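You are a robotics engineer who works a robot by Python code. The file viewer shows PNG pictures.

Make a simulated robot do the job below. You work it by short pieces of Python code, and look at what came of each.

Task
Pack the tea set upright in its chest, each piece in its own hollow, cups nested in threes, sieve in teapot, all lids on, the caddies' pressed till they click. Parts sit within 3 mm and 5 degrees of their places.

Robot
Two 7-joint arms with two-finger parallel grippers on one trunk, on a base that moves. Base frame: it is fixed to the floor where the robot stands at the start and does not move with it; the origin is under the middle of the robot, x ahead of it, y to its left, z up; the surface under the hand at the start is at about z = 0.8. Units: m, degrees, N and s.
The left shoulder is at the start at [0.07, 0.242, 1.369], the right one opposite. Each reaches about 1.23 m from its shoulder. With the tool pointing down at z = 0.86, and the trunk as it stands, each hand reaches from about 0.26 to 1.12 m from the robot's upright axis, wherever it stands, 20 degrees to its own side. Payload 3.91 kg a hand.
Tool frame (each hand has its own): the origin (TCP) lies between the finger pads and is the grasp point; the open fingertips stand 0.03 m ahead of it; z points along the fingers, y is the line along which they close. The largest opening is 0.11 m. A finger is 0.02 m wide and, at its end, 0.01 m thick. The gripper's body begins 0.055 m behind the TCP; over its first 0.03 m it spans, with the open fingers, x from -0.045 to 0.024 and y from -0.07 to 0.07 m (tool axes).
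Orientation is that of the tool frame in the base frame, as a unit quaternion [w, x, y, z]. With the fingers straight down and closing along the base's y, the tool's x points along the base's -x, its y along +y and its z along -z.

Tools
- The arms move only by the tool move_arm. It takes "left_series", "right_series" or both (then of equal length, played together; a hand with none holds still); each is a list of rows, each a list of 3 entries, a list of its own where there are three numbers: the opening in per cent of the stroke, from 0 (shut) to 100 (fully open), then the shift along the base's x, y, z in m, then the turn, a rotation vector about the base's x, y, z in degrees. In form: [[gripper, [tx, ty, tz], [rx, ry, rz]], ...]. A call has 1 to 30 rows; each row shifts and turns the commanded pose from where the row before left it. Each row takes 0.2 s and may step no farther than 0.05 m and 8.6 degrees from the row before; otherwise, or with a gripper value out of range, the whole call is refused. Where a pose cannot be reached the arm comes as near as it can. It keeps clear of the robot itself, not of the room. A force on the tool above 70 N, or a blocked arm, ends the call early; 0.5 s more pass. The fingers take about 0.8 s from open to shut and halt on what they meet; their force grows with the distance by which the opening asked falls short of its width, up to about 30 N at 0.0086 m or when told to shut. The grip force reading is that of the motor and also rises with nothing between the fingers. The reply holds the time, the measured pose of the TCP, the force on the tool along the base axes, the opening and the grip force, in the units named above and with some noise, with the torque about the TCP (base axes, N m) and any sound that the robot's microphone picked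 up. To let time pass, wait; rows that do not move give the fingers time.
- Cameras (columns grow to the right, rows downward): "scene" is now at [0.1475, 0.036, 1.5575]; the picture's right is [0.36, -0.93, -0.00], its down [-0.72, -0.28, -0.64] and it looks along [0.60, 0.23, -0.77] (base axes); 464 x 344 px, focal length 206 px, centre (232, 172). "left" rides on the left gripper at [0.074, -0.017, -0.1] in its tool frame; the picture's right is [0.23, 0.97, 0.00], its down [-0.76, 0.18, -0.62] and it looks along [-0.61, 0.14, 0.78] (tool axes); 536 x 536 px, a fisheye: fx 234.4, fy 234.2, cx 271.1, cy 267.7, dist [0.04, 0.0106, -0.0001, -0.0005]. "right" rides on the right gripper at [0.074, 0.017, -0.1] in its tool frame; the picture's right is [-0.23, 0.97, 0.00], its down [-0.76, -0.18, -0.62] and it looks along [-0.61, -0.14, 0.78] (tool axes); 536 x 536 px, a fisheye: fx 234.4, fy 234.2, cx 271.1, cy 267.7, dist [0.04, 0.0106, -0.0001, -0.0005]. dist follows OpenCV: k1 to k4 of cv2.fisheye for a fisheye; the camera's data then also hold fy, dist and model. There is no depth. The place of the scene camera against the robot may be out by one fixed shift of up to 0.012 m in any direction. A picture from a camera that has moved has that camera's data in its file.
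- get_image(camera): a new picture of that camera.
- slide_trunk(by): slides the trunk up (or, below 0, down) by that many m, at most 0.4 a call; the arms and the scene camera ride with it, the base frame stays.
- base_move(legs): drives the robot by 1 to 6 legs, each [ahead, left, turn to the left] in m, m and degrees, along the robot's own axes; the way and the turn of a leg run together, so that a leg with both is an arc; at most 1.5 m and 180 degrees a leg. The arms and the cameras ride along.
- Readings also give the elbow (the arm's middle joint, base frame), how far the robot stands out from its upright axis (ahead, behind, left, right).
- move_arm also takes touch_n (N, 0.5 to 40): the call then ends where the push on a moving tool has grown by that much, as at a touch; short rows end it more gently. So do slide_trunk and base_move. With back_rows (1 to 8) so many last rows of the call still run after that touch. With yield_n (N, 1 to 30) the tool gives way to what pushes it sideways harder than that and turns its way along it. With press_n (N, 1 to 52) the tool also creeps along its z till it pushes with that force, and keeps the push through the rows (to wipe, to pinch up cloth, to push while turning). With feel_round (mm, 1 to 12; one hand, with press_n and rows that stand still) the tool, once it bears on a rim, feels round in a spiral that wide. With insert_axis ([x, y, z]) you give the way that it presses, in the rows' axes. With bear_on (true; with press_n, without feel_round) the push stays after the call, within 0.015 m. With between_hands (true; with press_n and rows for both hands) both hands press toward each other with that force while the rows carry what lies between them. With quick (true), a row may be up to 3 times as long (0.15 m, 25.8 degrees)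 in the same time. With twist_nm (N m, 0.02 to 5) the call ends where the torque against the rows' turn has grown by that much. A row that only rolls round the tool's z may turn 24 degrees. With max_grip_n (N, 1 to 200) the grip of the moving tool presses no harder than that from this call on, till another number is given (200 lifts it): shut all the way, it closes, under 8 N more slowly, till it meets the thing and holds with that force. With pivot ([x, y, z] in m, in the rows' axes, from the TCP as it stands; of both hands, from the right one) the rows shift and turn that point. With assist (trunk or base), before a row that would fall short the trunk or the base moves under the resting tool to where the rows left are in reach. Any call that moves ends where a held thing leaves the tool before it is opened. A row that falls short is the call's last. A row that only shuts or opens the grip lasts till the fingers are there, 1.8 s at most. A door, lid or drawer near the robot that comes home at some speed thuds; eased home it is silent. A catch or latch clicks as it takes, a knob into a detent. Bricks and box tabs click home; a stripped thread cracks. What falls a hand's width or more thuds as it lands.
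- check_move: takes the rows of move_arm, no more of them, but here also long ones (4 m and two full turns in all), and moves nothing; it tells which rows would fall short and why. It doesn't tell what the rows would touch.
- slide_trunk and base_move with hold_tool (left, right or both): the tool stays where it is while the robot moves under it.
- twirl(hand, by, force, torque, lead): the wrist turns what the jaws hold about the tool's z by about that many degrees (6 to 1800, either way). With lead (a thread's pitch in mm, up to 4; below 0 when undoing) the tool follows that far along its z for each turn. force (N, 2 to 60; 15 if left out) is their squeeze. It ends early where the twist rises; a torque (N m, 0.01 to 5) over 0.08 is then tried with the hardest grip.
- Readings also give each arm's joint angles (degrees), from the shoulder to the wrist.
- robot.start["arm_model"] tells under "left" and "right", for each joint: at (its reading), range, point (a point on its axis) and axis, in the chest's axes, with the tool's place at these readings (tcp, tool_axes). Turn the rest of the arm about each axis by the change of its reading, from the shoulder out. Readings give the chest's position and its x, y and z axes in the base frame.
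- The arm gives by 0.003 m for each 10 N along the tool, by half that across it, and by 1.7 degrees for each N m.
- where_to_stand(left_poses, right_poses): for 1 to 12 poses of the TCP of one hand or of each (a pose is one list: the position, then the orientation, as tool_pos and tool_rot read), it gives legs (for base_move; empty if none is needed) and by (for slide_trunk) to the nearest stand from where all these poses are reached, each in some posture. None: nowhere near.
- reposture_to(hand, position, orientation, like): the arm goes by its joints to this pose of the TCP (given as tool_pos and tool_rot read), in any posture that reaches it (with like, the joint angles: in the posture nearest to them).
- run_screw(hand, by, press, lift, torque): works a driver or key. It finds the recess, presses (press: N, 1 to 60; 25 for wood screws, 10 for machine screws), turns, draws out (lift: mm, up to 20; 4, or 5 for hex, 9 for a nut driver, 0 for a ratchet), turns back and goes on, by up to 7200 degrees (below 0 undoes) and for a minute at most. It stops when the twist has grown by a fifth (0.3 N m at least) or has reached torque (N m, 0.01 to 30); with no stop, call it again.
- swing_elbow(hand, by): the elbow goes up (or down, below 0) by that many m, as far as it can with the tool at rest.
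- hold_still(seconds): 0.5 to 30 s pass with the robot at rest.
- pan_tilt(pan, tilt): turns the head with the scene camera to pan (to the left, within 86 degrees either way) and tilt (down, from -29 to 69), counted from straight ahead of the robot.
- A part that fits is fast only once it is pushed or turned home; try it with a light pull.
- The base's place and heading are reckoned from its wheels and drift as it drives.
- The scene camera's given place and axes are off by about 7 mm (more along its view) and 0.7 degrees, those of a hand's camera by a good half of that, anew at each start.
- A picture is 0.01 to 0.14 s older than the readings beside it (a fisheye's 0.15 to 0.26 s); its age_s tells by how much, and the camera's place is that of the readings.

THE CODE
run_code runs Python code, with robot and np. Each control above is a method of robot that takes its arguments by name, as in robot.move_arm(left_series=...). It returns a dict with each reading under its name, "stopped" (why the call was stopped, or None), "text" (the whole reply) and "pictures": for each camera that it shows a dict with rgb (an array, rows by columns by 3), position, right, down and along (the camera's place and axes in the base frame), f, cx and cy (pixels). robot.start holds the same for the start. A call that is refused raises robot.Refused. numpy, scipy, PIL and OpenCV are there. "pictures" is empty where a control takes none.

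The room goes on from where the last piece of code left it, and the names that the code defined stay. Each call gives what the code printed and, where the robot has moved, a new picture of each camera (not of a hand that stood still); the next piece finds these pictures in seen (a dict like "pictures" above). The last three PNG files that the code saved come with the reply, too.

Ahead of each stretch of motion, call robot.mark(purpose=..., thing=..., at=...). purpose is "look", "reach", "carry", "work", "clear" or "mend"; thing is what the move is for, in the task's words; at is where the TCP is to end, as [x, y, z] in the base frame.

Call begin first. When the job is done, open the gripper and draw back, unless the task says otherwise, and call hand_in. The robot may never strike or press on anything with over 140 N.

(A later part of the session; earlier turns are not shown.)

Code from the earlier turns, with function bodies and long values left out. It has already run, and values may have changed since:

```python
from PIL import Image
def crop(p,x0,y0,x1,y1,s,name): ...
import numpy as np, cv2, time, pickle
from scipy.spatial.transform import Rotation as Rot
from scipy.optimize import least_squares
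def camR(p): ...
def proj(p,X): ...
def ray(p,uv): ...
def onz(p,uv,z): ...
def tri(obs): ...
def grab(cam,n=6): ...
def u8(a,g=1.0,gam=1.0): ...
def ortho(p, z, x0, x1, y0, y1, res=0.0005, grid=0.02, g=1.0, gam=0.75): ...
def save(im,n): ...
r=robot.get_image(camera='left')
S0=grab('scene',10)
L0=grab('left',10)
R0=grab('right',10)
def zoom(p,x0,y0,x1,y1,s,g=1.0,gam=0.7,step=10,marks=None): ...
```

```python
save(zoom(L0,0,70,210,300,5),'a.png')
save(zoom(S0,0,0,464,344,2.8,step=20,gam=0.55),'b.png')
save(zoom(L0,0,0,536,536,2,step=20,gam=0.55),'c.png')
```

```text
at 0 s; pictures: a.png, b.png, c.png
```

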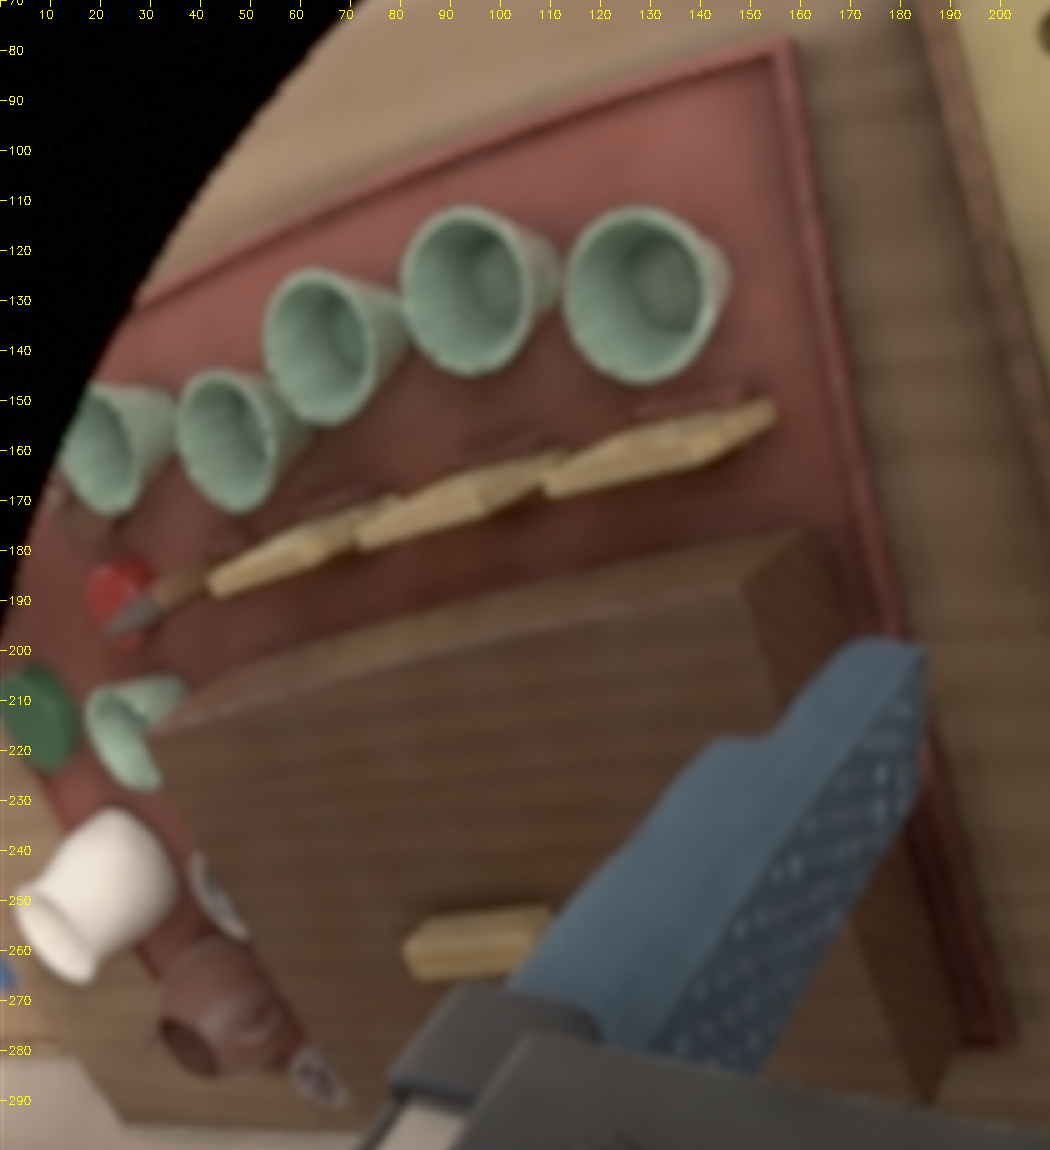

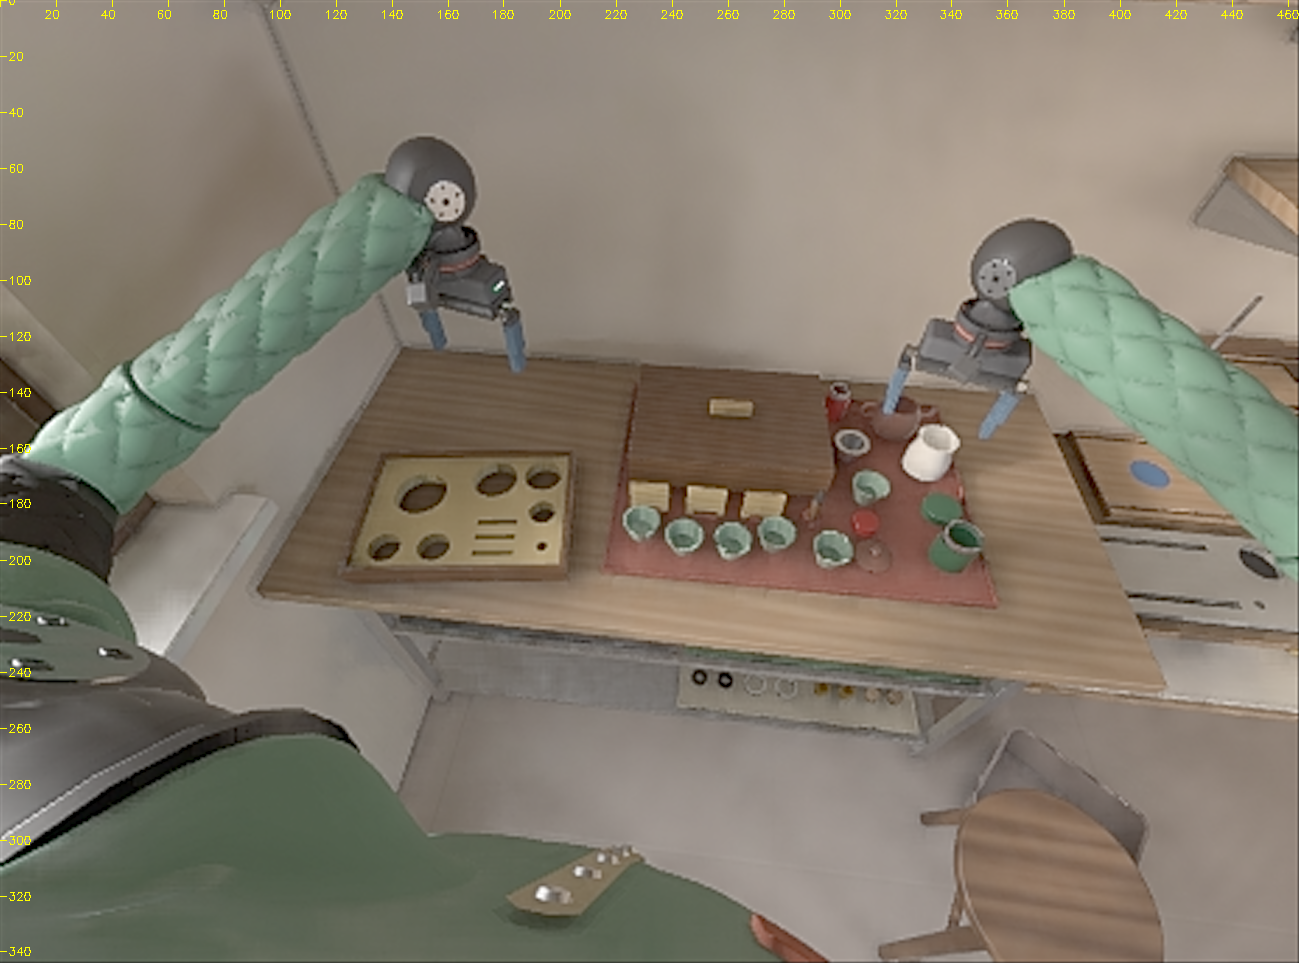

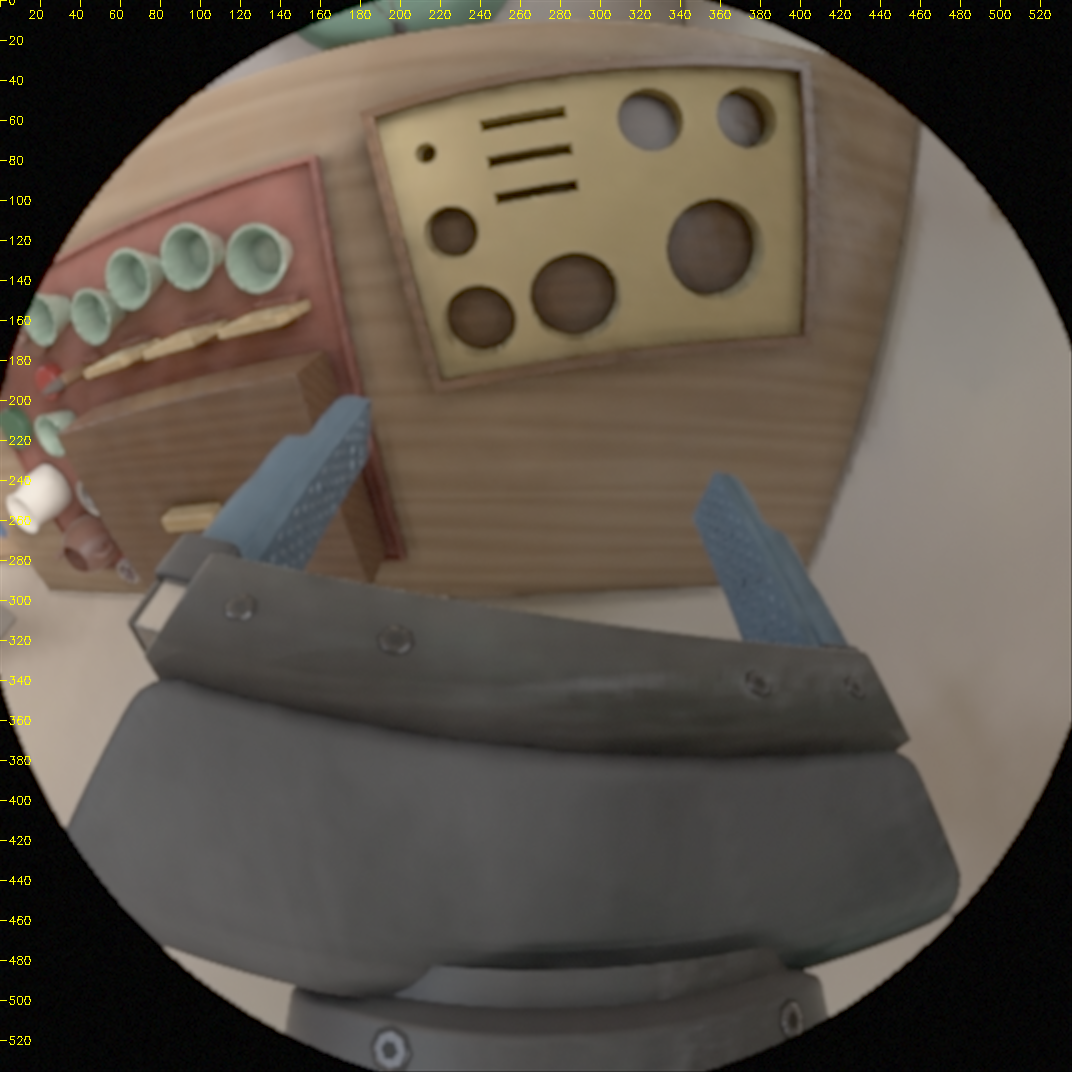

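```python
print('floor/wall',onz(S0,[[155,248],[142,283]],0.0))
print('table corners',onz(S0,[[143,124.5],[91.5,211],[415.5,245],[370.5,140]],0.8))
print('sill z=.8',onz(S0,[[96,178],[57,233],[88,176.5]],0.8),'z=.9',onz(S0,[[96,178],[57,233],[88,176.5]],0.9))
print('round table',onz(S0,[[342,308],[362,282],[415,335]],0.5),onz(S0,[[328,292],[314,340]],0))
T={'brushhole':[(S0,(193.2,195)),(L0,(212.8,76.3))],
'slot1':[(S0,(175.6,197.2)),(L0,(261.5,59.2))],
'slot2':[(S0,(176.6,191.7)),(L0,(264.8,77.5))],
'slot3':[(S0,(177.5,186.3)),(L0,(268.2,95.7))],
'cup1':[(S0,(229,185.5)),(L0,(128,129))],
'cup2':[(S0,(244.3,190.5)),(L0,(93.5,128))],
'cup3':[(S0,(261.7,192)),(L0,(64.5,139.5)),(R0,(405,40))],
'cup4':[(S0,(277.3,189.7)),(L0,(45.5,158)),(R0,(367.8,67.2))],
'cup5':[(S0,(297.5,195.3)),(R0,(303,77.5))],
'cup6':[(S0,(311,173.3)),(R0,(296.6,185.6))],
'redlid':[(S0,(309.3,186)),(R0,(282.8,144.8)),(L0,(22,191.5))],
'greenlid':[(S0,(336.6,180.8)),(R0,(224,206)),(L0,(6,214))],
'knob':[(S0,(312.3,196.3)),(R0,(258.6,108.3))],
'greencad':[(S0,(344.2,191.3)),(R0,(185.5,167))],
'redcad':[(S0,(299.8,139)),(R0,(361.3,280.3)),(L0,(63.5,285.3))],
'sieve':[(S0,(304.3,157.8)),(R0,(331.6,229.6))],
'pitcher':[(S0,(335.3,156.2)),(R0,(257.2,270.3)),(L0,(11,257.5))],
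'teapot':[(S0,(322.5,144.7)),(R0,(302.6,290.5)),(L0,(38,279.5))],
'brushtip':[(S0,(294.3,175)),(R0,(353,122.7)),(L0,(22,196))],
'lidcornerNR':[(S0,(298,167.7)),(R0,(346.3,166.5)),(L0,(30,217))],
'lidcornerNRb':[(S0,(295,176.5)),(R0,(334,156))],
'lidcornerNL':[(S0,(224.8,163.5)),(L0,(148.5,187))],
'trayNR':[(S0,(356.3,216.8)),(R0,(143.5,138.5))],
'trayNL':[(S0,(215.3,204)),(L0,(159,77.5))],
'co3TR':[(S0,(281,176.5)),(R0,(383.5,106.7)),(L0,(42.5,187))],
'co3TL':[(S0,(265.8,175.6)),(R0,(422,92.7)),(L0,(62,179.5))],
'chestNR':[(S0,(202.5,203.5)),(L0,(180.5,56))],
'chestFR':[(S0,(205.3,161)),(L0,(217,195.5))],
'chestFL':[(S0,(135.5,161.7)),(L0,(406,171.5))],
'chestNL':[(S0,(120.5,204)),(L0,(405,30.5))],
}
for k,o in T.items():
    X,e=tri(o); print(k,X,e)
```

```text
floor/wall [[0.45   0.7785 0.    ]
 [0.2181 0.7219 0.    ]]
table corners [[ 0.8828  0.8901  0.8   ]
 [ 0.3276  0.731   0.8   ]
 [ 0.6537 -0.4914  0.8   ]
 [ 1.2219 -0.3574  0.8   ]]
sill z=.8 [[0.469  0.8449 0.8   ]
 [0.206  0.7814 0.8   ]
 [0.4623 0.8867 0.8   ]] z=.9 [[0.4266 0.7381 0.9   ]
 [0.1983 0.683  0.9   ]
 [0.4208 0.7744 0.9   ]]
round table [[ 0.4289 -0.3609  0.5   ]
 [ 0.569  -0.4422  0.5   ]
 [ 0.4395 -0.6384  0.5   ]] [[ 0.6221 -0.4582  0.    ]
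 [ 0.3363 -0.4034  0.    ]]
brushhole [0.5253 0.3531 0.8501] [array([ 0.5, -0.2]), array([ 1.2, -1. ])]
slot1 [0.4902 0.4138 0.8497] [array([ 0.7, -0.2]), array([ 1.8, -1. ])]
slot2 [0.5147 0.4238 0.8505] [array([ 0.6, -0.2]), array([ 1.7, -1. ])]
slot3 [0.539 0.434 0.852] [array([ 0.6, -0.2]), array([ 1.6, -0.9])]
cup1 [0.6135 0.2327 0.8617] [array([ 0., -0.]), array([ 0., -0.])]
cup2 [0.6138 0.1653 0.8603] [array([ 0., -0.]), array([ 0., -0.])]
cup3 [0.6389 0.0881 0.8455] [array([2.1, 1.5]), array([1.9, 1. ]), array([ 6.6, -0.6])]
cup4 [0.6746 0.0299 0.8461] [array([2.4, 1.3]), array([1.7, 0.8]), array([ 7. , -1.1])]
cup5 [ 0.6815 -0.0531  0.8392] [array([2.1, 1.4]), array([8. , 0.9])]
cup6 [ 0.8293 -0.0898  0.8309] [array([1.8, 1.2]), array([6.4, 0.9])]
redlid [ 0.7602 -0.0963  0.831 ] [array([3. , 0.5]), array([ 6.8, -3. ]), array([1.3, 0.4])]
greenlid [ 0.8295 -0.2021  0.8341] [array([2.6, 0.4]), array([ 6.4, -2.6]), array([-0.1,  0.5])]
knob [ 0.7081 -0.1148  0.8297] [array([2.8, 1.2]), array([ 8.9, -0.5])]
greencad [ 0.7483 -0.2202  0.8761] [array([ 2.9, -0. ]), array([ 7.2, -3.5])]
redcad [ 0.9972 -0.0056  0.8729] [array([2.6, 0.9]), array([ 5.5, -1.8]), array([1.4, 1.2])]
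sieve [ 0.9255 -0.0452  0.8194] [array([1.1, 1.4]), array([4.5, 2.3])]
pitcher [ 0.9246 -0.1717  0.8868] [array([2.6, 0.3]), array([ 6.8, -1.5]), array([ 0. , -0.2])]
teapot [ 1.001  -0.1123  0.8707] [array([2.2, 0.4]), array([ 5. , -0.5]), array([ 0.5, -0.4])]
brushtip [ 0.7397 -0.0164  0.8909] [array([1.9, 1. ]), array([ 5.8, -1.7]), array([1.2, 1.3])]
lidcornerNR [ 0.7947 -0.026   0.8802] [array([2.1, 1.2]), array([ 6.4, -1.2]), array([1.1, 1.4])]
lidcornerNRb [ 0.8006 -0.0255  0.8106] [array([1.4, 1.4]), array([5.5, 1.7])]
lidcornerNL [0.6928 0.2846 0.894 ] [array([-0.2,  0.2]), array([-0.4,  0.7])]
trayNR [ 0.6909 -0.2925  0.8158] [array([ 3.2, -0.2]), array([ 6.2, -3.8])]
trayNL [0.5327 0.2606 0.8231] [array([ 0.2, -0.1]), array([ 0.4, -0.4])]
co3TR [0.7263 0.0326 0.8716] [array([1.9, 1.4]), array([ 6.2, -1. ]), array([1.4, 1.6])]
co3TL [0.7092 0.0921 0.869 ] [array([2.3, 1.6]), array([ 6.8, -1.4]), array([2.3, 2.1])]
chestNR [0.5019 0.3008 0.8498] [array([ 0.1, -0. ]), array([ 0.2, -0.2])]
chestFR [0.7026 0.3862 0.8612] [array([-0.1,  0.1]), array([-0.1,  0.2])]
chestFL [0.5812 0.6724 0.8645] [array([1.3, 0.3]), array([3.5, 0.2])]
chestNL [0.3805 0.5921 0.8557] [array([1.3, 0.3]), array([ 3.3, -0.2])]
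at 0 s; pictures: none, as the robot has not moved
```

```python
AM=robot.start['arm_model']
def fk(side,q):
    m=AM[side]; R=np.eye(3); t=np.zeros(3); pts=[]
    for i in range(7):
        a=np.array(m['axis'][i]); a=a/np.linalg.norm(a); p=np.array(m['point'][i])
        pts.append(R@p+t)
        Ri=Rot.from_rotvec(a*np.radians(q[i]-m['at'][i])).as_matrix()
        t=R@(p-Ri@p)+t; R=R@Ri
    return R@np.array(m['tcp'])+t, R@np.array(m['tool_axes']).T, np.array(pts)
CH=np.array([0.012,0.0034,1.3678])
def Rz(d): return Rot.from_euler('z',d,degrees=True).as_matrix()
RD=np.diag([-1.,1,-1])
def Rtool(az): return Rz(az)@RD   # az = azimuth in which the hand camera looks
def iks(side,pos,R,base=(0,0,0),dz=0,n=30,seed=0):
    Rb=Rz(base[2]); p=Rb.T@(np.array(pos)-np.array([base[0],base[1],0]))-CH-np.array([0,0,dz]); Rr=Rb.T@R
    rg=np.array(AM[side]['range']); rs=np.random.RandomState(seed); out=[]
    for k in range(n):
        q0=np.clip(np.array(AM[side]['at'])+rs.randn(7)*30,rg[:,0]+1,rg[:,1]-1)
        def f(q):
            x,Rx,_=fk(side,q); return np.r_[(x-p)*100,Rot.from_matrix(Rx@Rr.T).as_rotvec()*30]
        s=least_squares(f,q0,bounds=(rg[:,0],rg[:,1]),max_nfev=60)
        if s.cost<1e-4:
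            e=fk(side,s.x)[2][3]; e=Rb@(e+CH+[0,0,dz])+[base[0],base[1],0]
            out.append((min((s.x-rg[:,0]).min(),(rg[:,1]-s.x).min()),s.x,e))
    return sorted(out,key=lambda a:-a[0])
for side in('left','right'):
    pts=fk(side,AM[side]['at'])[2]; print(np.linalg.norm(pts[3]-pts[1]),np.linalg.norm(pts[5]-pts[3]))
for h in(0,25,35,42):
    print('heading',h)
    for nm,pos,az in[('cupA',(0.435,0.565,0.89),112),('cupA hi',(0.435,0.565,1.0),112),('potH',(0.54,0.57,0.90),112),('pot',(1.0,-0.115,0.87),105),('gcad',(0.75,-0.22,0.89),105),('lidtop',(0.54,0.49,1.05),112)]:
        o=iks('right',pos,Rtool(az),(0,0,h),n=8)
        print('  ',nm,len(o),(np.round(o[0][0]),np.round(o[0][1]),o[0][2]) if o else None)
```

```text
0.5420832592877223 0.5005802632945091
0.5421324561396412 0.5006429166581707
heading 0
   cupA 0 None
   cupA hi 0 None
   potH 0 None
   pot 2 (np.float64(37.0), array([ 68.,  14., -82.,  45.,  73., -77., -73.]), array([ 0.5685, -0.3392,  1.1789]))
   gcad 7 (np.float64(34.0), array([ 60.,  45., -81.,  98.,  67., -81., -51.]), array([ 0.4302, -0.5947,  1.1694]))
   lidtop 5 (np.float64(2.0), array([ 75., -21., -91.,  73.,  75., -91., -17.]), array([ 0.544 , -0.0106,  1.2428]))
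heading 25
   cupA 7 (np.float64(18.0), array([ 59.,  -5., -86.,  79.,  58., -90.,  -5.]), array([0.5504, 0.0782, 1.0961]))
   cupA hi 8 (np.float64(19.0), array([ 71.,  -4., -89.,  84.,  72., -90.,   1.]), array([0.5976, 0.0916, 1.2001]))
   potH 5 (np.float64(20.0), array([ 67.,  -3., -91.,  71.,  68., -83., -12.]), array([0.59  , 0.0771, 1.1618]))
   pot 4 (np.float64(43.0), array([ 65.,  52., -85.,  70.,  81., -72., -61.]), array([ 0.6358, -0.4171,  1.2233]))
   gcad 4 (np.float64(33.0), array([ 22.,  73., -45., 111.,  67., -77., -47.]), array([ 0.4669, -0.6116,  1.2104]))
   lidtop 8 (np.float64(24.0), array([ 75.,   7., -87.,  90.,  76., -91.,  -5.]), array([0.6553, 0.0029, 1.2376]))
heading 35
   cupA 8 (np.float64(27.0), array([ 61.,   7., -87.,  86.,  62., -88.,   2.]), array([0.6036, 0.095 , 1.1159]))
   cupA hi 8 (np.float64(30.0), array([  82.,    7., -101.,   91.,   82.,  -79.,    9.]), array([0.6519, 0.126 , 1.2939]))
   potH 6 (np.float64(33.0), array([ 70.,  10., -93.,  79.,  72., -80.,  -6.]), array([0.6425, 0.0895, 1.1858]))
   pot 3 (np.float64(48.0), array([ 63.,  66., -87.,  77.,  84., -67., -59.]), array([ 0.6565, -0.4213,  1.2568]))
   gcad 4 (np.float64(30.0), array([ 30.,  90., -65., 114.,  74., -59., -41.]), array([ 0.5315, -0.5832,  1.3462]))
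   lidtop 8 (np.float64(23.0), array([ 74.,  19., -85.,  97.,  75., -92.,  -0.]), array([0.6919, 0.0131, 1.2314]))
heading 42
   cupA 8 (np.float64(27.0), array([  87.,    9., -120.,   90.,   87.,  -60.,   13.]), array([0.649 , 0.1882, 1.3306]))
   cupA hi 6 (np.float64(24.0), array([ 70.,  16., -85.,  96.,  71., -91.,   9.]), array([0.6606, 0.1181, 1.1913]))
   potH 7 (np.float64(34.0), array([ 68.,  18., -90.,  84.,  70., -81.,  -3.]), array([0.6675, 0.0937, 1.1766]))
   pot 2 (np.float64(44.0), array([ 34.,  73., -53.,  80.,  79., -71., -59.]), array([ 0.6468, -0.4273,  1.2281]))
   gcad 4 (np.float64(28.0), array([ 22.,  99., -66., 116.,  77., -48., -39.]), array([ 0.5702, -0.5378,  1.4224]))
   lidtop 6 (np.float64(23.0), array([ 73.,  28., -83., 102.,  75., -92.,   3.]), array([0.7145, 0.0209, 1.2284]))
at 0 s; pictures: none, as the robot has not moved
```

```python
save(zoom(S0,0,80,160,260,6,step=10,gam=0.6),'a.png')
U=np.array([0.967,0.254,0]); V=np.array([-0.254,0.967,0])
def onplane(p,uv,n,d):
    r=ray(p,uv); t=(d-p['position']@n)/(r@n); return p['position']+r*t[...,None]
for uv in [(0,100),(40,141),(68,166),(80,177),(96,178),(57,233),(143,124),(95,5)]:
    X=onplane(S0,np.array(uv,float),V,0.639); print(uv,X,X@U)
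r=robot.check_move(left_series=[[100,[-0.2,-0.2,-0.05],[0,0,0]]]); print(r)
```

```text
(0, 100) [0.3758 0.7595 1.272 ] 0.5563143749597559
(40, 141) [0.3777 0.76   1.1321] 0.5583078696053377
(68, 166) [0.3887 0.7629 1.0033] 0.5696693110023101
(80, 177) [0.3939 0.7643 0.933 ] 0.5750170227470117
(96, 178) [0.442  0.7769 0.8637] 0.6247594107084855
(57, 233) [0.2007 0.7135 0.8689] 0.3752955373906208
(143, 124) [0.8875 0.8939 0.7992] 1.0852404803467035
(95, 5) [0.89   0.8946 1.3584] 1.0879052570831955
{'stopped': None, 'text': 'left hand would fall short: row 1 (row 1: joint 4 at its end (1 is at the shoulder); short by 0.025 m and 0.0 degrees; the last pose is in reach with the trunk moved by 0.05 m; with assist the robot looks for a place from which the rows are in reach)', 'left hand would fall short': 'row 1 (row 1: joint 4 at its end (1 is at the shoulder); short by 0.025 m and 0.0 degrees; the last pose is in reach with the trunk moved by 0.05 m; with assist the robot looks for a place from which the rows are in reach)', 'pictures': {}}
at 0 s; pictures: scene, a.png
```

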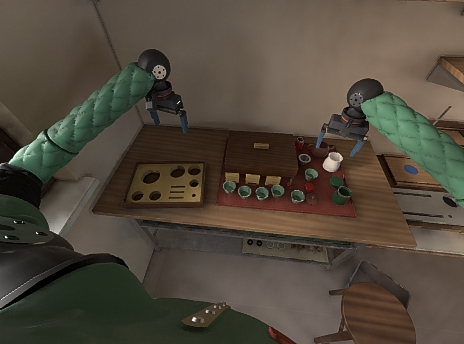

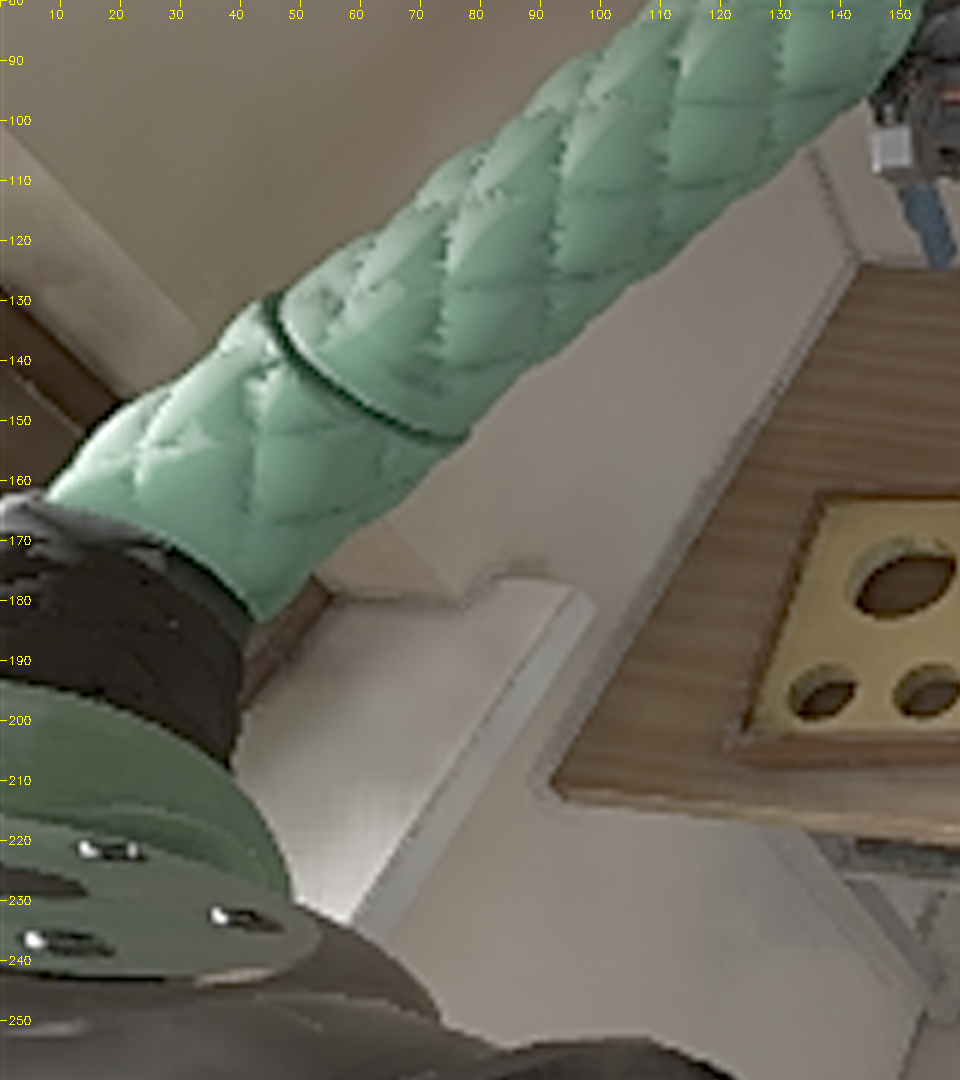

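```python
print('frame',onz(S0,[[56,179],[40,197],[78,180],[96,178]],0.93)@V, onz(S0,[[56,179],[40,197],[78,180],[96,178]],0.93)@U)
def q2R(q): return Rot.from_quat([q[1],q[2],q[3],q[0]]).as_matrix()
def R2q(R):
    q=Rot.from_matrix(R).as_quat(); return [float(q[3]),float(q[0]),float(q[1]),float(q[2])]
def Ry(d): return Rot.from_euler('y',d,degrees=True).as_matrix()
Rpark=Rz(-20)@Ry(-45)@RD
ppark=np.array([0.44,0.27,0.99])
o=iks('left',ppark,Rpark,n=25)
for a in o: 
    e=Rz(30)@a[2]; print(np.round(a[0]),np.round(a[1]),a[2],'v after',e@V)
print(Rpark)
```

```text
frame [0.7283 0.7316 0.6411 0.5776] [0.5572 0.4743 0.5624 0.5795]
[[-0.6645  0.342   0.6645]
 [ 0.2418  0.9397 -0.2418]
 [-0.7071  0.     -0.7071]]
at 0 s; pictures: none, as the robot has not moved
```

```python
pts=fk('left',AM['left']['at'])[2]; print(pts[5],AM['left']['tcp'])
for ppark in([0.44,0.27,0.99],[0.45,0.28,0.96],[0.46,0.29,0.95]):
  for Rpark in (Rz(-20)@Ry(-45)@RD,):
    ppark=np.array(ppark); w=ppark-0.19*Rpark[:,2]
    print(ppark,w,np.linalg.norm(w-[0.07,0.243,1.369]))
    AMat=AM['left']['at']
    rg=np.array(AM['left']['range'])
    for j2 in(8,14,20,26):
        def f(q):
            x,Rx,_=fk('left',q); return np.r_[(x-(ppark-CH))*100,Rot.from_matrix(Rx@Rpark.T).as_rotvec()*30,q[1]-j2]
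        s=least_squares(f,[-15,j2,-10,135,30,-80,20],bounds=(rg[:,0],rg[:,1]))
        e=fk('left',s.x)[2][3]+CH
        print('  ',round(s.cost,4),np.round(s.x),e,(Rz(30)@e)@V)
```

```text
[ 0.6054  0.4505 -0.0549] [0.6085, 0.4512, -0.2449]
[0.44 0.27 0.99] [0.3138 0.316  1.1244] 0.35297352224952233
   7.6573 [-23.   8.  11. 144.  30. -79. -17.] [-0.1005  0.3263  0.8617] 0.288169901792647
   7.657 [-24.  14.   8. 144.  30. -76. -11.] [-0.1047  0.3801  0.875 ] 0.33900921136123535
   7.6567 [-25.  20.   6. 144.  30. -73.  -6.] [-0.1043  0.4326  0.8925] 0.3897268396948092
   7.6565 [-25.  26.   3. 144.  29. -70.   0.] [-0.0992  0.4831  0.9138] 0.43974833810708075
[0.45 0.28 0.96] [0.3238 0.326  1.0944] 0.3830187210947955
   0.5304 [-25.   8.  10. 144.  28. -77. -17.] [-0.12    0.3261  0.8686] 0.282886886534891
   0.5303 [-26.  14.   8. 144.  28. -74. -11.] [-0.1234  0.38    0.882 ] 0.33391746738214834
   0.5302 [-27.  20.   5. 144.  27. -71.  -5.] [-0.1221  0.4324  0.8993] 0.38486602233462897
   0.5302 [-27.  26.   3. 144.  27. -68.   1.] [-0.1161  0.4829  0.9203] 0.435155576413446
[0.46 0.29 0.95] [0.3338 0.336  1.0844] 0.3990368222933433
   0.0 [-25.   8.  11. 143.  28. -77. -18.] [-0.1175  0.3266  0.8678] 0.2840034836106273
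   0.0 [-26.  14.   9. 143.  28. -74. -12.] [-0.1217  0.3804  0.8814] 0.33482135504992777
   0.0 [-27.  20.   6. 143.  28. -71.  -6.] [-0.1211  0.4329  0.8991] 0.38556614219991425
   0.0 [-27.  26.   4. 143.  27. -68.   0.] [-0.1157  0.4833  0.9204] 0.435660821191947
at 0 s; pictures: none, as the robot has not moved
```

```python
def ik1(side,pos,R,q0,j,val):
    rg=np.array(AM[side]['range'])
    def f(q):
        x,Rx,_=fk(side,q); return np.r_[(x-(np.array(pos)-CH))*100,Rot.from_matrix(Rx@R.T).as_rotvec()*30,q[j]-val]
    s=least_squares(f,np.clip(q0,rg[:,0]+.5,rg[:,1]-.5),bounds=(rg[:,0],rg[:,1])); return s.x,s.cost
ppark=np.array([0.475,0.25,0.95]); Rpark=Rz(-18)@Ry(-62)@RD
qp,c=ik1('left',ppark,Rpark,[-20,14,5,140,30,-60,-10],1,14); print(qp,c)
def simpath(qa,qb):
    for s in np.linspace(0,1,9):
        q=np.array(qa)*(1-s)+np.array(qb)*s; x,R,pts=fk('left',q); e=pts[3]+CH
        print(round(s,2),'tcp',x+CH,'elbow',e,'u,v',round(e@U,3),round(e@V,3),'sill d',round(np.hypot(e@V-0.578,e[2]-0.93),3))
simpath(AM['left']['at'],qp)
p1=np.array([0.628,0.20,1.08]); R1=Rz(-10)@Ry(-20)@RD
for j2 in (30,36,42):
    q1,c=ik1('left',p1,R1,[40,40,-50,120,60,-100,30],1,j2); print(q1,c)
    if j2==36: simpath(q1,qp)
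```

```text
[-30.3278  14.       2.4892 141.404   23.6793 -49.2844  -9.8061] 1.1476852967148046e-27
0.0 tcp [0.6205 0.4546 1.1229] elbow [0.226  0.6969 1.1171] u,v 0.396 0.616 sill d 0.191
0.12 tcp [0.6208 0.4023 1.0686] elbow [0.2077 0.6675 1.0615] u,v 0.37 0.593 sill d 0.132
0.25 tcp [0.6131 0.354  1.0248] elbow [0.1777 0.6345 1.0101] u,v 0.333 0.568 sill d 0.081
0.38 tcp [0.5995 0.312  0.9915] elbow [0.137  0.598  0.9651] u,v 0.284 0.543 sill d 0.049
0.5 tcp [0.5813 0.2786 0.9684] elbow [0.0872 0.5584 0.9289] u,v 0.226 0.518 sill d 0.06
0.62 tcp [0.5597 0.2554 0.9541] elbow [0.0304 0.5162 0.9029] u,v 0.16 0.491 sill d 0.091
0.75 tcp [0.5349 0.2432 0.9471] elbow [-0.0312  0.4715  0.8884] u,v 0.09 0.464 sill d 0.121
0.88 tcp [0.5069 0.2418 0.9461] elbow [-0.095   0.4248  0.8862] u,v 0.016 0.435 sill d 0.15
1.0 tcp [0.475 0.25  0.95 ] elbow [-0.1585  0.3766  0.8964] u,v -0.058 0.404 sill d 0.177
[  23.7912   30.      -23.9874  130.1343   36.1419 -114.8355   33.5847] 1.270463324326275e-27
[  27.4105   36.      -29.7239  130.1348   41.2071 -110.3268   39.6761] 1.2329501990301093e-22
0.0 tcp [0.628 0.2   1.08 ] elbow [0.3085 0.547  0.9891] u,v 0.437 0.451 sill d 0.14
0.12 tcp [0.6166 0.1793 1.0537] elbow [0.2644 0.5271 0.9506] u,v 0.39 0.443 sill d 0.137
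0.25 tcp [0.6036 0.1657 1.032 ] elbow [0.2139 0.5068 0.9182] u,v 0.336 0.436 sill d 0.143
0.38 tcp [0.5894 0.1602 1.0137] elbow [0.1581 0.486  0.8929] u,v 0.276 0.43 sill d 0.153
0.5 tcp [0.5734 0.1632 0.9978] elbow [0.098  0.4649 0.8756] u,v 0.213 0.425 sill d 0.163
0.62 tcp [0.555  0.1745 0.9835] elbow [0.0348 0.4433 0.8669] u,v 0.146 0.42 sill d 0.17
0.75 tcp [0.5331 0.1936 0.9705] elbow [-0.0299  0.4214  0.8674] u,v 0.078 0.415 sill d 0.175
0.88 tcp [0.5067 0.2192 0.9591] elbow [-0.0948  0.3991  0.8772] u,v 0.01 0.41 sill d 0.176
1.0 tcp [0.475 0.25  0.95 ] elbow [-0.1585  0.3766  0.8964] u,v -0.058 0.404 sill d 0.177
[  32.4815   42.      -36.9372  130.1355   45.8922 -105.0216   45.5245] 4.122928138466674e-28
at 0 s; pictures: none, as the robot has not moved
```

```python
print(robot.get_image(camera='left')['pictures']['left']['rgb'][100,200:204],robot.get_image(camera='left')['pictures']['left']['rgb'][100,200:204])
LAST=dict(robot.start); LOG=[]
def upd(r,show=True):
    global LAST
    for k,v in r.items():
        if k!='pictures': LAST[k]=v
    LOG.append({k:v for k,v in r.items() if k!='pictures'})
    if show: print(r['text'])
    return r
def pose(side): return np.array(LAST[side+'_tool_pos'],float),q2R(LAST[side+'_tool_rot'])
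robot.mark(purpose='clear',thing='left hand out of the way of the chest',at=[0.66,0.19,1.11])
rows=[[100,[0.004,-0.02,0],[0,0,0]],[100,[0.006,-0.035,0],[0,0,0]],[100,[0.006,-0.035,0],[0,0,0]]]
r=upd(robot.move_arm(left_series=rows))
e=np.array(r['left_elbow']); print(e@U,e@V,e[2])
print({k:(type(v),v if k!='pictures' else list(v)) for k,v in r.items() if k!='text'})
```

```text
[[125 103  66]
 [129 106  68]
 [133 109  69]
 [136 111  71]] [[111  91  59]
 [114  93  60]
 [118  97  62]
 [121  99  63]]
time_s: 0.9
left_tool_pos: [0.631, 0.445, 1.109]
left_tool_rot: [-0.001, 0.001, 1.0, -0.001]
left_wrist_force: [0.4, -0.6, 1.2]
left_torque: [-0.02, 0.0, 0.0]
left_opening: 0.1098
left_grip_force: 0.0
left_joint angles: [25.8, 58.2, -17.3, 119.7, 69.4, -113.2, 37.3]
left_elbow: [0.2287, 0.6966, 1.1189]
right_tool_pos: [0.7833, -0.1258, 1.0648]
right_tool_rot: [-0.001, 0.0, 1.0, -0.002]
right_wrist_force: [0.0, -0.1, 1.0]
right_torque: [0.01, 0.02, 0.01]
right_opening: 0.1101
right_grip_force: 0.0
right_joint angles: [61.1, 34.9, -62.5, 101.1, 68.0, -103.2, 57.8]
right_elbow: [0.4848, -0.5254, 1.1591]
left joints allow a turn about the tool's z of: [210.0, -130.0]
the left forearm leant on something, up to 28 N
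trunk travel left (down, up): [-0.813, 0.127]
robot x, y, heading: [0.0018, 0.0016, 0.3]
stands out: [0.844, 0.27, 0.799, 0.617]
chest position: [0.0123, 0.0036, 1.3676]
chest axes: [[1.0, 0.0, -0.0089], [0.0, 1.0, -0.0021], [0.0089, 0.0021, 1.0]]
head pan, tilt: [21.4, 49.7]
stops so far: 1
stopped in row 2 (left hand): the arm was blocked; the commanded pose is now the measured one
0.3980893 0.6155224 1.1189
{'stopped': (<class 'str'>, 'stopped in row 2 (left hand): the arm was blocked; the commanded pose is now the measured one'), 'time_s': (<class 'float'>, 0.9), 'left_tool_pos': (<class 'list'>, [0.631, 0.445, 1.109]), 'left_tool_rot': (<class 'list'>, [-0.001, 0.001, 1.0, -0.001]), 'left_wrist_force': (<class 'list'>, [0.4, -0.6, 1.2]), 'left_torque': (<class 'list'>, [-0.02, 0.0, 0.0]), 'left_opening': (<class 'float'>, 0.1098), 'left_grip_force': (<class 'float'>, 0.0), 'left_joint angles': (<class 'list'>, [25.8, 58.2, -17.3, 119.7, 69.4, -113.2, 37.3]), 'left_elbow': (<class 'list'>, [0.2287, 0.6966, 1.1189]), 'right_tool_pos': (<class 'list'>, [0.7833, -0.1258, 1.0648]), 'right_tool_rot': (<class 'list'>, [-0.001, 0.0, 1.0, -0.002]), 'right_wrist_force': (<class 'list'>, [0.0, -0.1, 1.0]), 'right_torque': (<class 'list'>, [0.01, 0.02, 0.01]), 'right_opening': (<class 'float'>, 0.1101), 'right_grip_force': (<class 'float'>, 0.0), 'right_joint angles': (<class 'list'>, [61.1, 34.9, -62.5, 101.1, 68.0, -103.2, 57.8]), 'right_elbow': (<class 'list'>, [0.4848, -0.5254, 1.1591]), "left joints allow a turn about the tool's z of": (<class 'list'>, [210.0, -130.0]), 'the left forearm leant on something, up to 28 N': (<class 'str'>, ''), 'trunk travel left (down, up)': (<class 'list'>, [-0.813, 0.127]), 'robot x, y, heading': (<class 'list'>, [0.0018, 0.0016, 0.3]), 'stands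 out': (<class 'list'>, [0.844, 0.27, 0.799, 0.617]), 'chest position': (<class 'list'>, [0.0123, 0.0036, 1.3676]), 'chest axes': (<class 'list'>, [[1.0, 0.0, -0.0089], [0.0, 1.0, -0.0021], [0.0089, 0.0021, 1.0]]), 'head pan, tilt': (<class 'list'>, [21.4, 49.7]), 'stops so far': (<class 'int'>, 1), 'stopped in row 2 (left hand)': (<class 'str'>, 'the arm was blocked; the commanded pose is now the measured one'), 'pictures': (<class 'dict'>, [])}
at 1 s; pictures: scene, left
```

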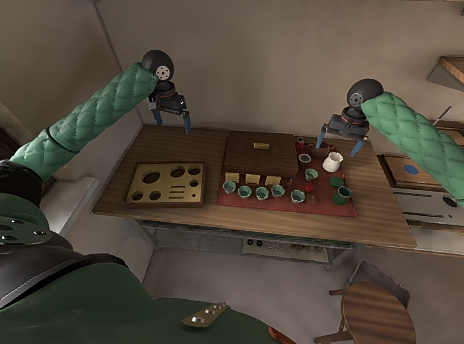

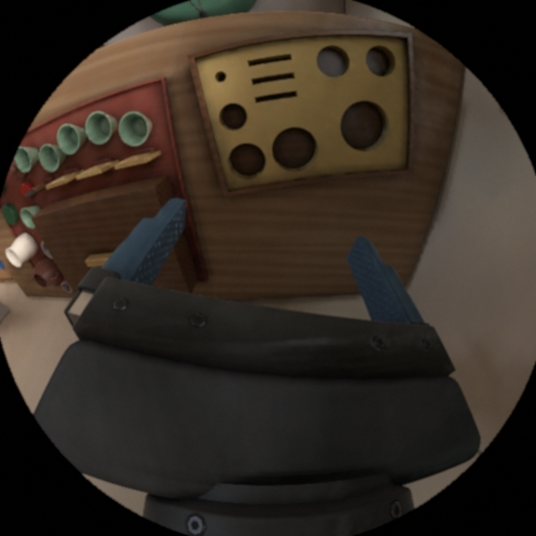

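```python
robot.mark(purpose='mend',thing='left elbow away from the window wall',at=[0.66,0.33,1.11])
r=upd(robot.base_move(legs=[[0.03,-0.115,0]]))
```

```text
time_s: 2.6
left_tool_pos: [0.6622, 0.3223, 1.1089]
left_tool_rot: [-0.002, 0.002, 1.0, 0.001]
left_wrist_force: [0.6, -0.8, -0.7]
left_torque: [0.04, -0.05, 0.0]
left_opening: 0.1098
left_grip_force: 0.1
left_joint angles: [25.9, 58.1, -17.4, 119.8, 69.4, -113.3, 37.4]
left_elbow: [0.2609, 0.5782, 1.1196]
right_tool_pos: [0.813, -0.2487, 1.0644]
right_tool_rot: [-0.002, 0.003, 1.0, 0.0]
right_wrist_force: [-0.1, -0.2, -0.1]
right_torque: [0.03, 0.0, 0.02]
right_opening: 0.1101
right_grip_force: 0.1
right_joint angles: [61.0, 35.0, -62.5, 101.1, 68.0, -103.2, 57.8]
right_elbow: [0.5104, -0.6439, 1.1602]
trunk travel left (down, up): [-0.813, 0.127]
robot x, y, heading: [0.0259, -0.1183, -0.2]
stands out: [0.845, 0.27, 0.796, 0.621]
chest position: [0.0423, -0.117, 1.367]
chest axes: [[1.0, -0.0028, -0.0093], [0.0028, 1.0, 0.0001], [0.0093, -0.0001, 1.0]]
head pan, tilt: [21.4, 49.7]
stops so far: 1
at 3 s; pictures: scene, right, left
```

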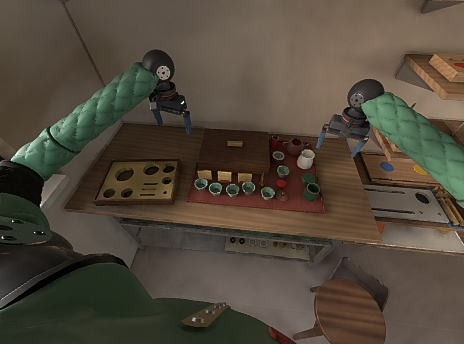

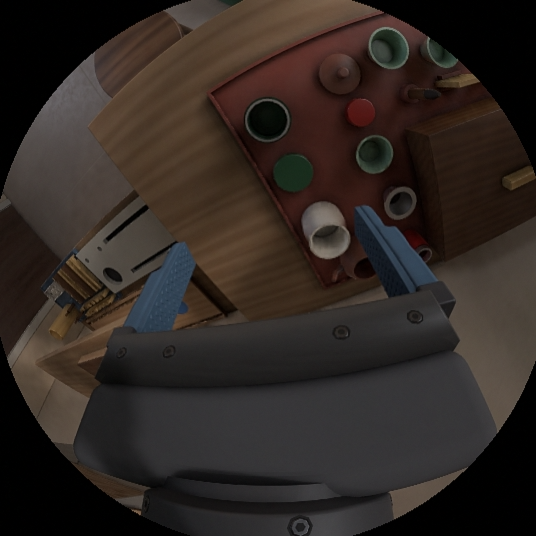

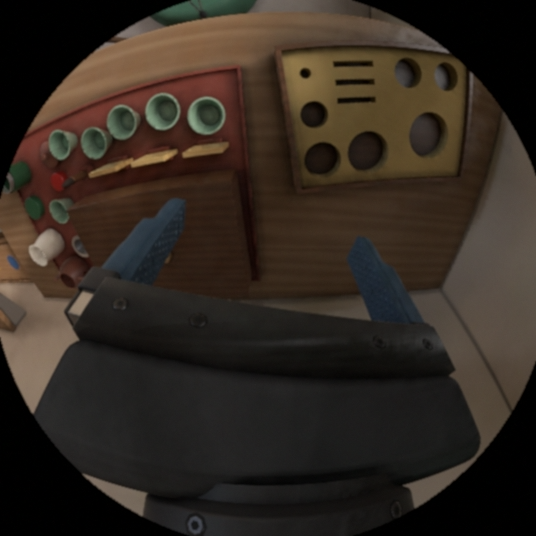

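```python
S1=grab('scene',10); L1=grab('left',10); R1=grab('right',10)
save(zoom(S1,0,40,160,260,5,step=10,gam=0.6),'a.png')
print('reveal',[ (onplane(S1,np.array(uv,float),V,0.639)@U) for uv in [(0,118),(20,142)]])
B1=np.array([0.030,-0.120,0])
for base in[(0.03,-0.12,35),(0.03,-0.12,40),(0.06,-0.09,33),(0.06,-0.09,38)]:
    print('base',base)
    for nm,pos,az in[('cupA',(0.435,0.565,0.89),112),('cupA hi',(0.435,0.565,1.0),112),('potH',(0.54,0.57,0.90),112),('pot',(1.0,-0.115,0.87),105),('gcad',(0.75,-0.22,0.89),105),('gcad hi',(0.75,-0.22,1.02),105),('cup5 hi',(0.68,-0.05,1.0),105),('lidtop',(0.54,0.49,1.05),112)]:
        o=iks('right',pos,Rtool(az),base,n=8)
        print('  ',nm,len(o),(np.round(o[0][0]),np.round(o[0][1]),o[0][2]) if o else None)
```

```text
reveal [np.float64(0.597569230533006), np.float64(0.5864616423322129)]
base (0.03, -0.12, 35)
   cupA 4 (np.float64(16.0), array([ 67.,  -7., -92.,  66.,  69., -82.,  -2.]), array([0.5675, 0.0894, 1.1624]))
   cupA hi 5 (np.float64(17.0), array([ 75.,  -6., -91.,  72.,  76., -86.,   1.]), array([0.5967, 0.093 , 1.2308]))
   potH 2 (np.float64(18.0), array([ 68.,  -5., -88.,  58.,  70., -82., -13.]), array([0.5852, 0.0786, 1.1739]))
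   pot 4 (np.float64(46.0), array([ 67.,  59., -90.,  79.,  82., -69., -48.]), array([ 0.7142, -0.4806,  1.2477]))
   gcad 4 (np.float64(26.0), array([ 42.,  80., -73., 118.,  68., -68., -29.]), array([ 0.6058, -0.6549,  1.2814]))
   gcad hi 7 (np.float64(19.0), array([ 26.,  84., -42., 125.,  76., -80., -31.]), array([ 0.5825, -0.6817,  1.3065]))
   cup5 hi 6 (np.float64(18.0), array([ 49.,  65., -65., 126.,  69., -89., -12.]), array([ 0.6679, -0.55  ,  1.2114]))
   lidtop 7 (np.float64(29.0), array([ 81.,   6., -93.,  81.,  82., -85.,  -2.]), array([0.6776, 0.0111, 1.288 ]))
base (0.03, -0.12, 40)
   cupA 6 (np.float64(22.0), array([ 70.,  -1., -95.,  70.,  73., -79.,   1.]), array([0.5971, 0.1032, 1.1849]))
   cupA hi 6 (np.float64(23.0), array([ 76.,   0., -91.,  76.,  77., -85.,   4.]), array([0.6205, 0.1027, 1.239 ]))
   potH 4 (np.float64(25.0), array([ 68.,   2., -88.,  63.,  70., -82., -10.]), array([0.6113, 0.0813, 1.1718]))
   pot 3 (np.float64(47.0), array([ 63.,  66., -87.,  82.,  82., -68., -48.]), array([ 0.721 , -0.4815,  1.2559]))
   gcad 4 (np.float64(24.0), array([ 19.,  86., -53., 120.,  69., -64., -28.]), array([ 0.6181, -0.6436,  1.3116]))
   gcad hi 5 (np.float64(18.0), array([ 49.,  93., -71., 126.,  79., -72., -30.]), array([ 0.5968, -0.6676,  1.3734]))
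   cup5 hi 8 (np.float64(16.0), array([ 29.,  68., -45., 128.,  67., -92., -13.]), array([ 0.6591, -0.55  ,  1.1856]))
   lidtop 8 (np.float64(35.0), array([  88.,   12., -102.,   85.,   89.,  -78.,    1.]), array([0.6984, 0.0267, 1.3442]))
base (0.06, -0.09, 33)
   cupA 5 (np.float64(16.0), array([ 68.,  -7., -96.,  71.,  71., -81.,   2.]), array([0.6064, 0.1037, 1.1715]))
   cupA hi 5 (np.float64(17.0), array([ 68.,  -6., -85.,  77.,  68., -93.,   3.]), array([0.6163, 0.0984, 1.1804]))
   potH 4 (np.float64(19.0), array([ 69.,  -4., -92.,  65.,  72., -81.,  -8.]), array([0.6281, 0.0855, 1.1799]))
   pot 6 (np.float64(45.0), array([ 63.,  61., -86.,  84.,  79., -70., -47.]), array([ 0.7209, -0.4904,  1.2382]))
   gcad 5 (np.float64(23.0), array([  9.,  77., -37., 121.,  64., -74., -32.]), array([ 0.5786, -0.6645,  1.2333]))
   gcad hi 8 (np.float64(16.0), array([ 50.,  87., -70., 128.,  76., -76., -30.]), array([ 0.5898, -0.6764,  1.3388]))
   cup5 hi 6 (np.float64(14.0), array([ 32.,  62., -48., 130.,  65., -97., -15.]), array([ 0.6482, -0.5475,  1.1451]))
   lidtop 8 (np.float64(23.0), array([ 75.,   6., -86.,  86.,  75., -92.,   1.]), array([0.7009, 0.016 , 1.2351]))
base (0.06, -0.09, 38)
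   cupA 6 (np.float64(21.0), array([ 60.,  -2., -83.,  75.,  59., -89.,   1.]), array([0.6025, 0.0939, 1.1046]))
   cupA hi 7 (np.float64(23.0), array([ 76.,  -0., -92.,  81.,  77., -86.,   8.]), array([0.6528, 0.1167, 1.2365]))
   potH 5 (np.float64(24.0), array([ 62.,   1., -80.,  69.,  61., -88.,  -8.]), array([0.6304, 0.0787, 1.124 ]))
   pot 4 (np.float64(47.0), array([ 60.,  68., -84.,  87.,  80., -68., -46.]), array([ 0.7299, -0.4896,  1.2531]))
   gcad 7 (np.float64(21.0), array([  9.,  87., -44., 123.,  67., -63., -27.]), array([ 0.6232, -0.6406,  1.3198]))
   gcad hi 5 (np.float64(14.0), array([ 17.,  97., -42., 130.,  79., -67., -29.]), array([ 0.6077, -0.6542,  1.4142]))
   cup5 hi 6 (np.float64(12.0), array([ 50.,  74., -70., 132.,  70., -84.,  -9.]), array([ 0.6962, -0.5456,  1.258 ]))
   lidtop 8 (np.float64(23.0), array([ 74.,  12., -85.,  90.,  75., -92.,   3.]), array([0.7196, 0.0228, 1.2316]))
at 3 s; pictures: a.png
```

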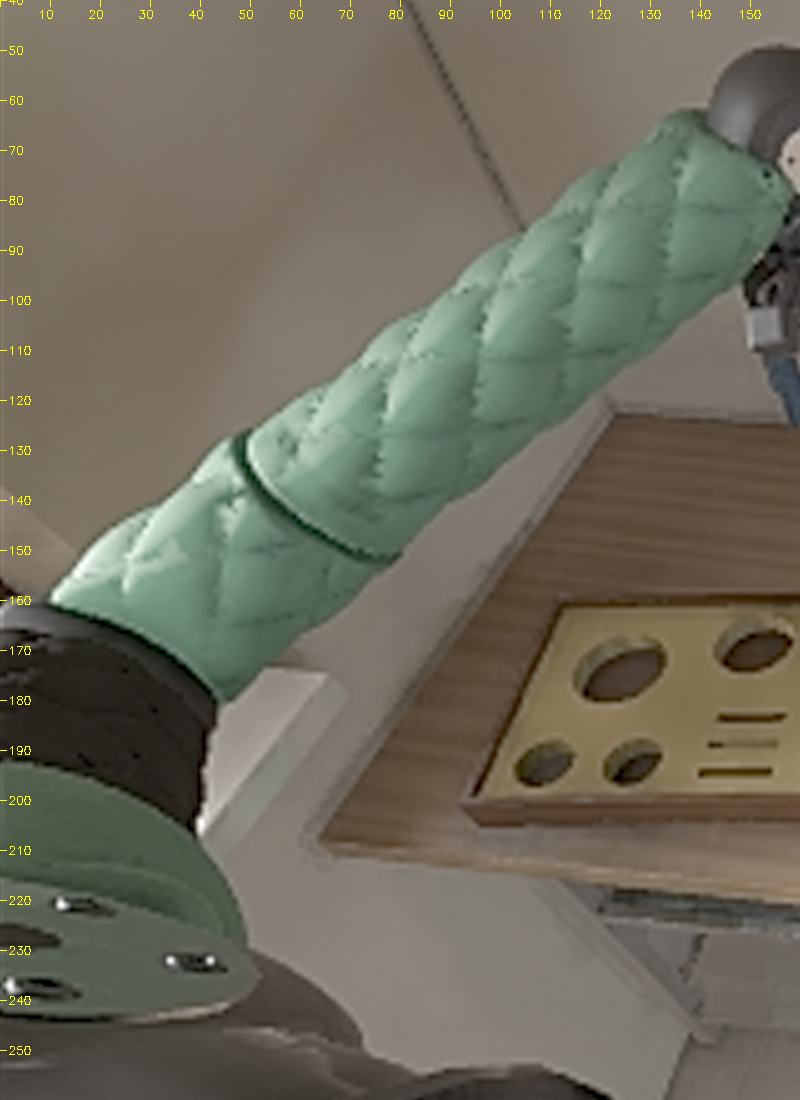

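```python
X,e=tri([(S0,(95.8,178.3)),(S1,(65.2,174.6))]); print(X,X@U,X@V,e)
X,e=tri([(S0,(92,211.5)),(S1,(63.8,207.2))]); print('table corner',X,X@U,X@V,e)
ppark=np.array([0.518,0.306,1.0]); Rpark=Rz(-26)@Ry(-60)@RD
def simpath(qa,qb):
    for s in np.linspace(0,1,9):
        q=np.array(qa)*(1-s)+np.array(qb)*s; x,R,pts=fk('left',q); e=pts[3]+CH+B1
        print(round(s,2),'tcp',x+CH+B1,'elbow',e,'u,v',round(e@U,3),round(e@V,3),'sill d',round(np.hypot(e@V-0.578,e[2]-0.93),3))
for j2 in(8,14):
    qp,c=ik1('left',ppark,Rpark,[-20,14,5,140,30,-60,-10],1,j2); print(qp,c)
    simpath(LAST['left_joint angles'],qp)
    e=Rz(38)@(fk('left',qp)[2][3]+CH)+B1; print('after turn',e,e@V)
```

```text
[0.4069 0.6874 0.9487] 0.5680735216280776 0.5613387073041776 [array([ 0.1, -0.6]), array([-0.1,  0.6])]
table corner [0.3241 0.7073 0.8238] 0.4931040383094653 0.6016183599693631 [array([ 0.3, -0.8]), array([-0.3,  0.8])]
[-18.9076   8.      16.4899 139.8577  43.549  -69.6824 -27.4067] 7.591820618654852e-28
0.0 tcp [0.6522 0.3224 1.1224] elbow [0.2631 0.577  1.1218] u,v 0.401 0.491 sill d 0.211
0.12 tcp [0.6538 0.2714 1.0916] elbow [0.255  0.5438 1.0646] u,v 0.385 0.461 sill d 0.178
0.25 tcp [0.6499 0.2277 1.068 ] elbow [0.2358 0.5061 1.0106] u,v 0.357 0.43 sill d 0.169
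0.38 tcp [0.642  0.1932 1.0506] elbow [0.2067 0.4643 0.9619] u,v 0.318 0.397 sill d 0.184
0.5 tcp [0.6309 0.1695 1.0379] elbow [0.1688 0.4188 0.9203] u,v 0.27 0.362 sill d 0.216
0.62 tcp [0.6169 0.1574 1.028 ] elbow [0.1237 0.3701 0.8875] u,v 0.214 0.326 sill d 0.255
0.75 tcp [0.5993 0.1569 1.0191] elbow [0.0733 0.3187 0.8646] u,v 0.152 0.29 sill d 0.296
0.88 tcp [0.5768 0.1669 1.0099] elbow [0.0197 0.2651 0.8525] u,v 0.086 0.251 sill d 0.336
1.0 tcp [0.548 0.186 1.   ] elbow [-0.0348  0.21    0.8517] u,v 0.02 0.212 sill d 0.374
after turn [-0.2242  0.1002  0.8517] 0.15378875296919364
[-20.5646  14.      13.8646 139.8575  43.3006 -65.1086 -22.1793] 1.6292074605535564e-27
0.0 tcp [0.6522 0.3224 1.1224] elbow [0.2631 0.577  1.1218] u,v 0.401 0.491 sill d 0.211
0.12 tcp [0.6528 0.2748 1.0894] elbow [0.2519 0.5481 1.0691] u,v 0.383 0.466 sill d 0.179
0.25 tcp [0.6483 0.2335 1.0635] elbow [0.2307 0.5157 1.0192] u,v 0.354 0.44 sill d 0.164
0.38 tcp [0.6398 0.2003 1.0442] elbow [0.2001 0.4801 0.9739] u,v 0.315 0.413 sill d 0.17
0.5 tcp [0.6283 0.1767 1.0302] elbow [0.1614 0.4414 0.935 ] u,v 0.268 0.386 sill d 0.192
0.62 tcp [0.614  0.1637 1.02  ] elbow [0.1158 0.4001 0.9038] u,v 0.214 0.358 sill d 0.222
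0.75 tcp [0.5965 0.1613 1.0123] elbow [0.0649 0.3565 0.8815] u,v 0.153 0.328 sill d 0.254
0.88 tcp [0.5749 0.1692 1.0058] elbow [0.0106 0.3109 0.8689] u,v 0.089 0.298 sill d 0.287
1.0 tcp [0.548 0.186 1.   ] elbow [-0.0453  0.2637  0.8666] u,v 0.023 0.267 sill d 0.318
after turn [-0.2656  0.136   0.8666] 0.19896232565856437
at 3 s; pictures: none, as the robot has not moved
```

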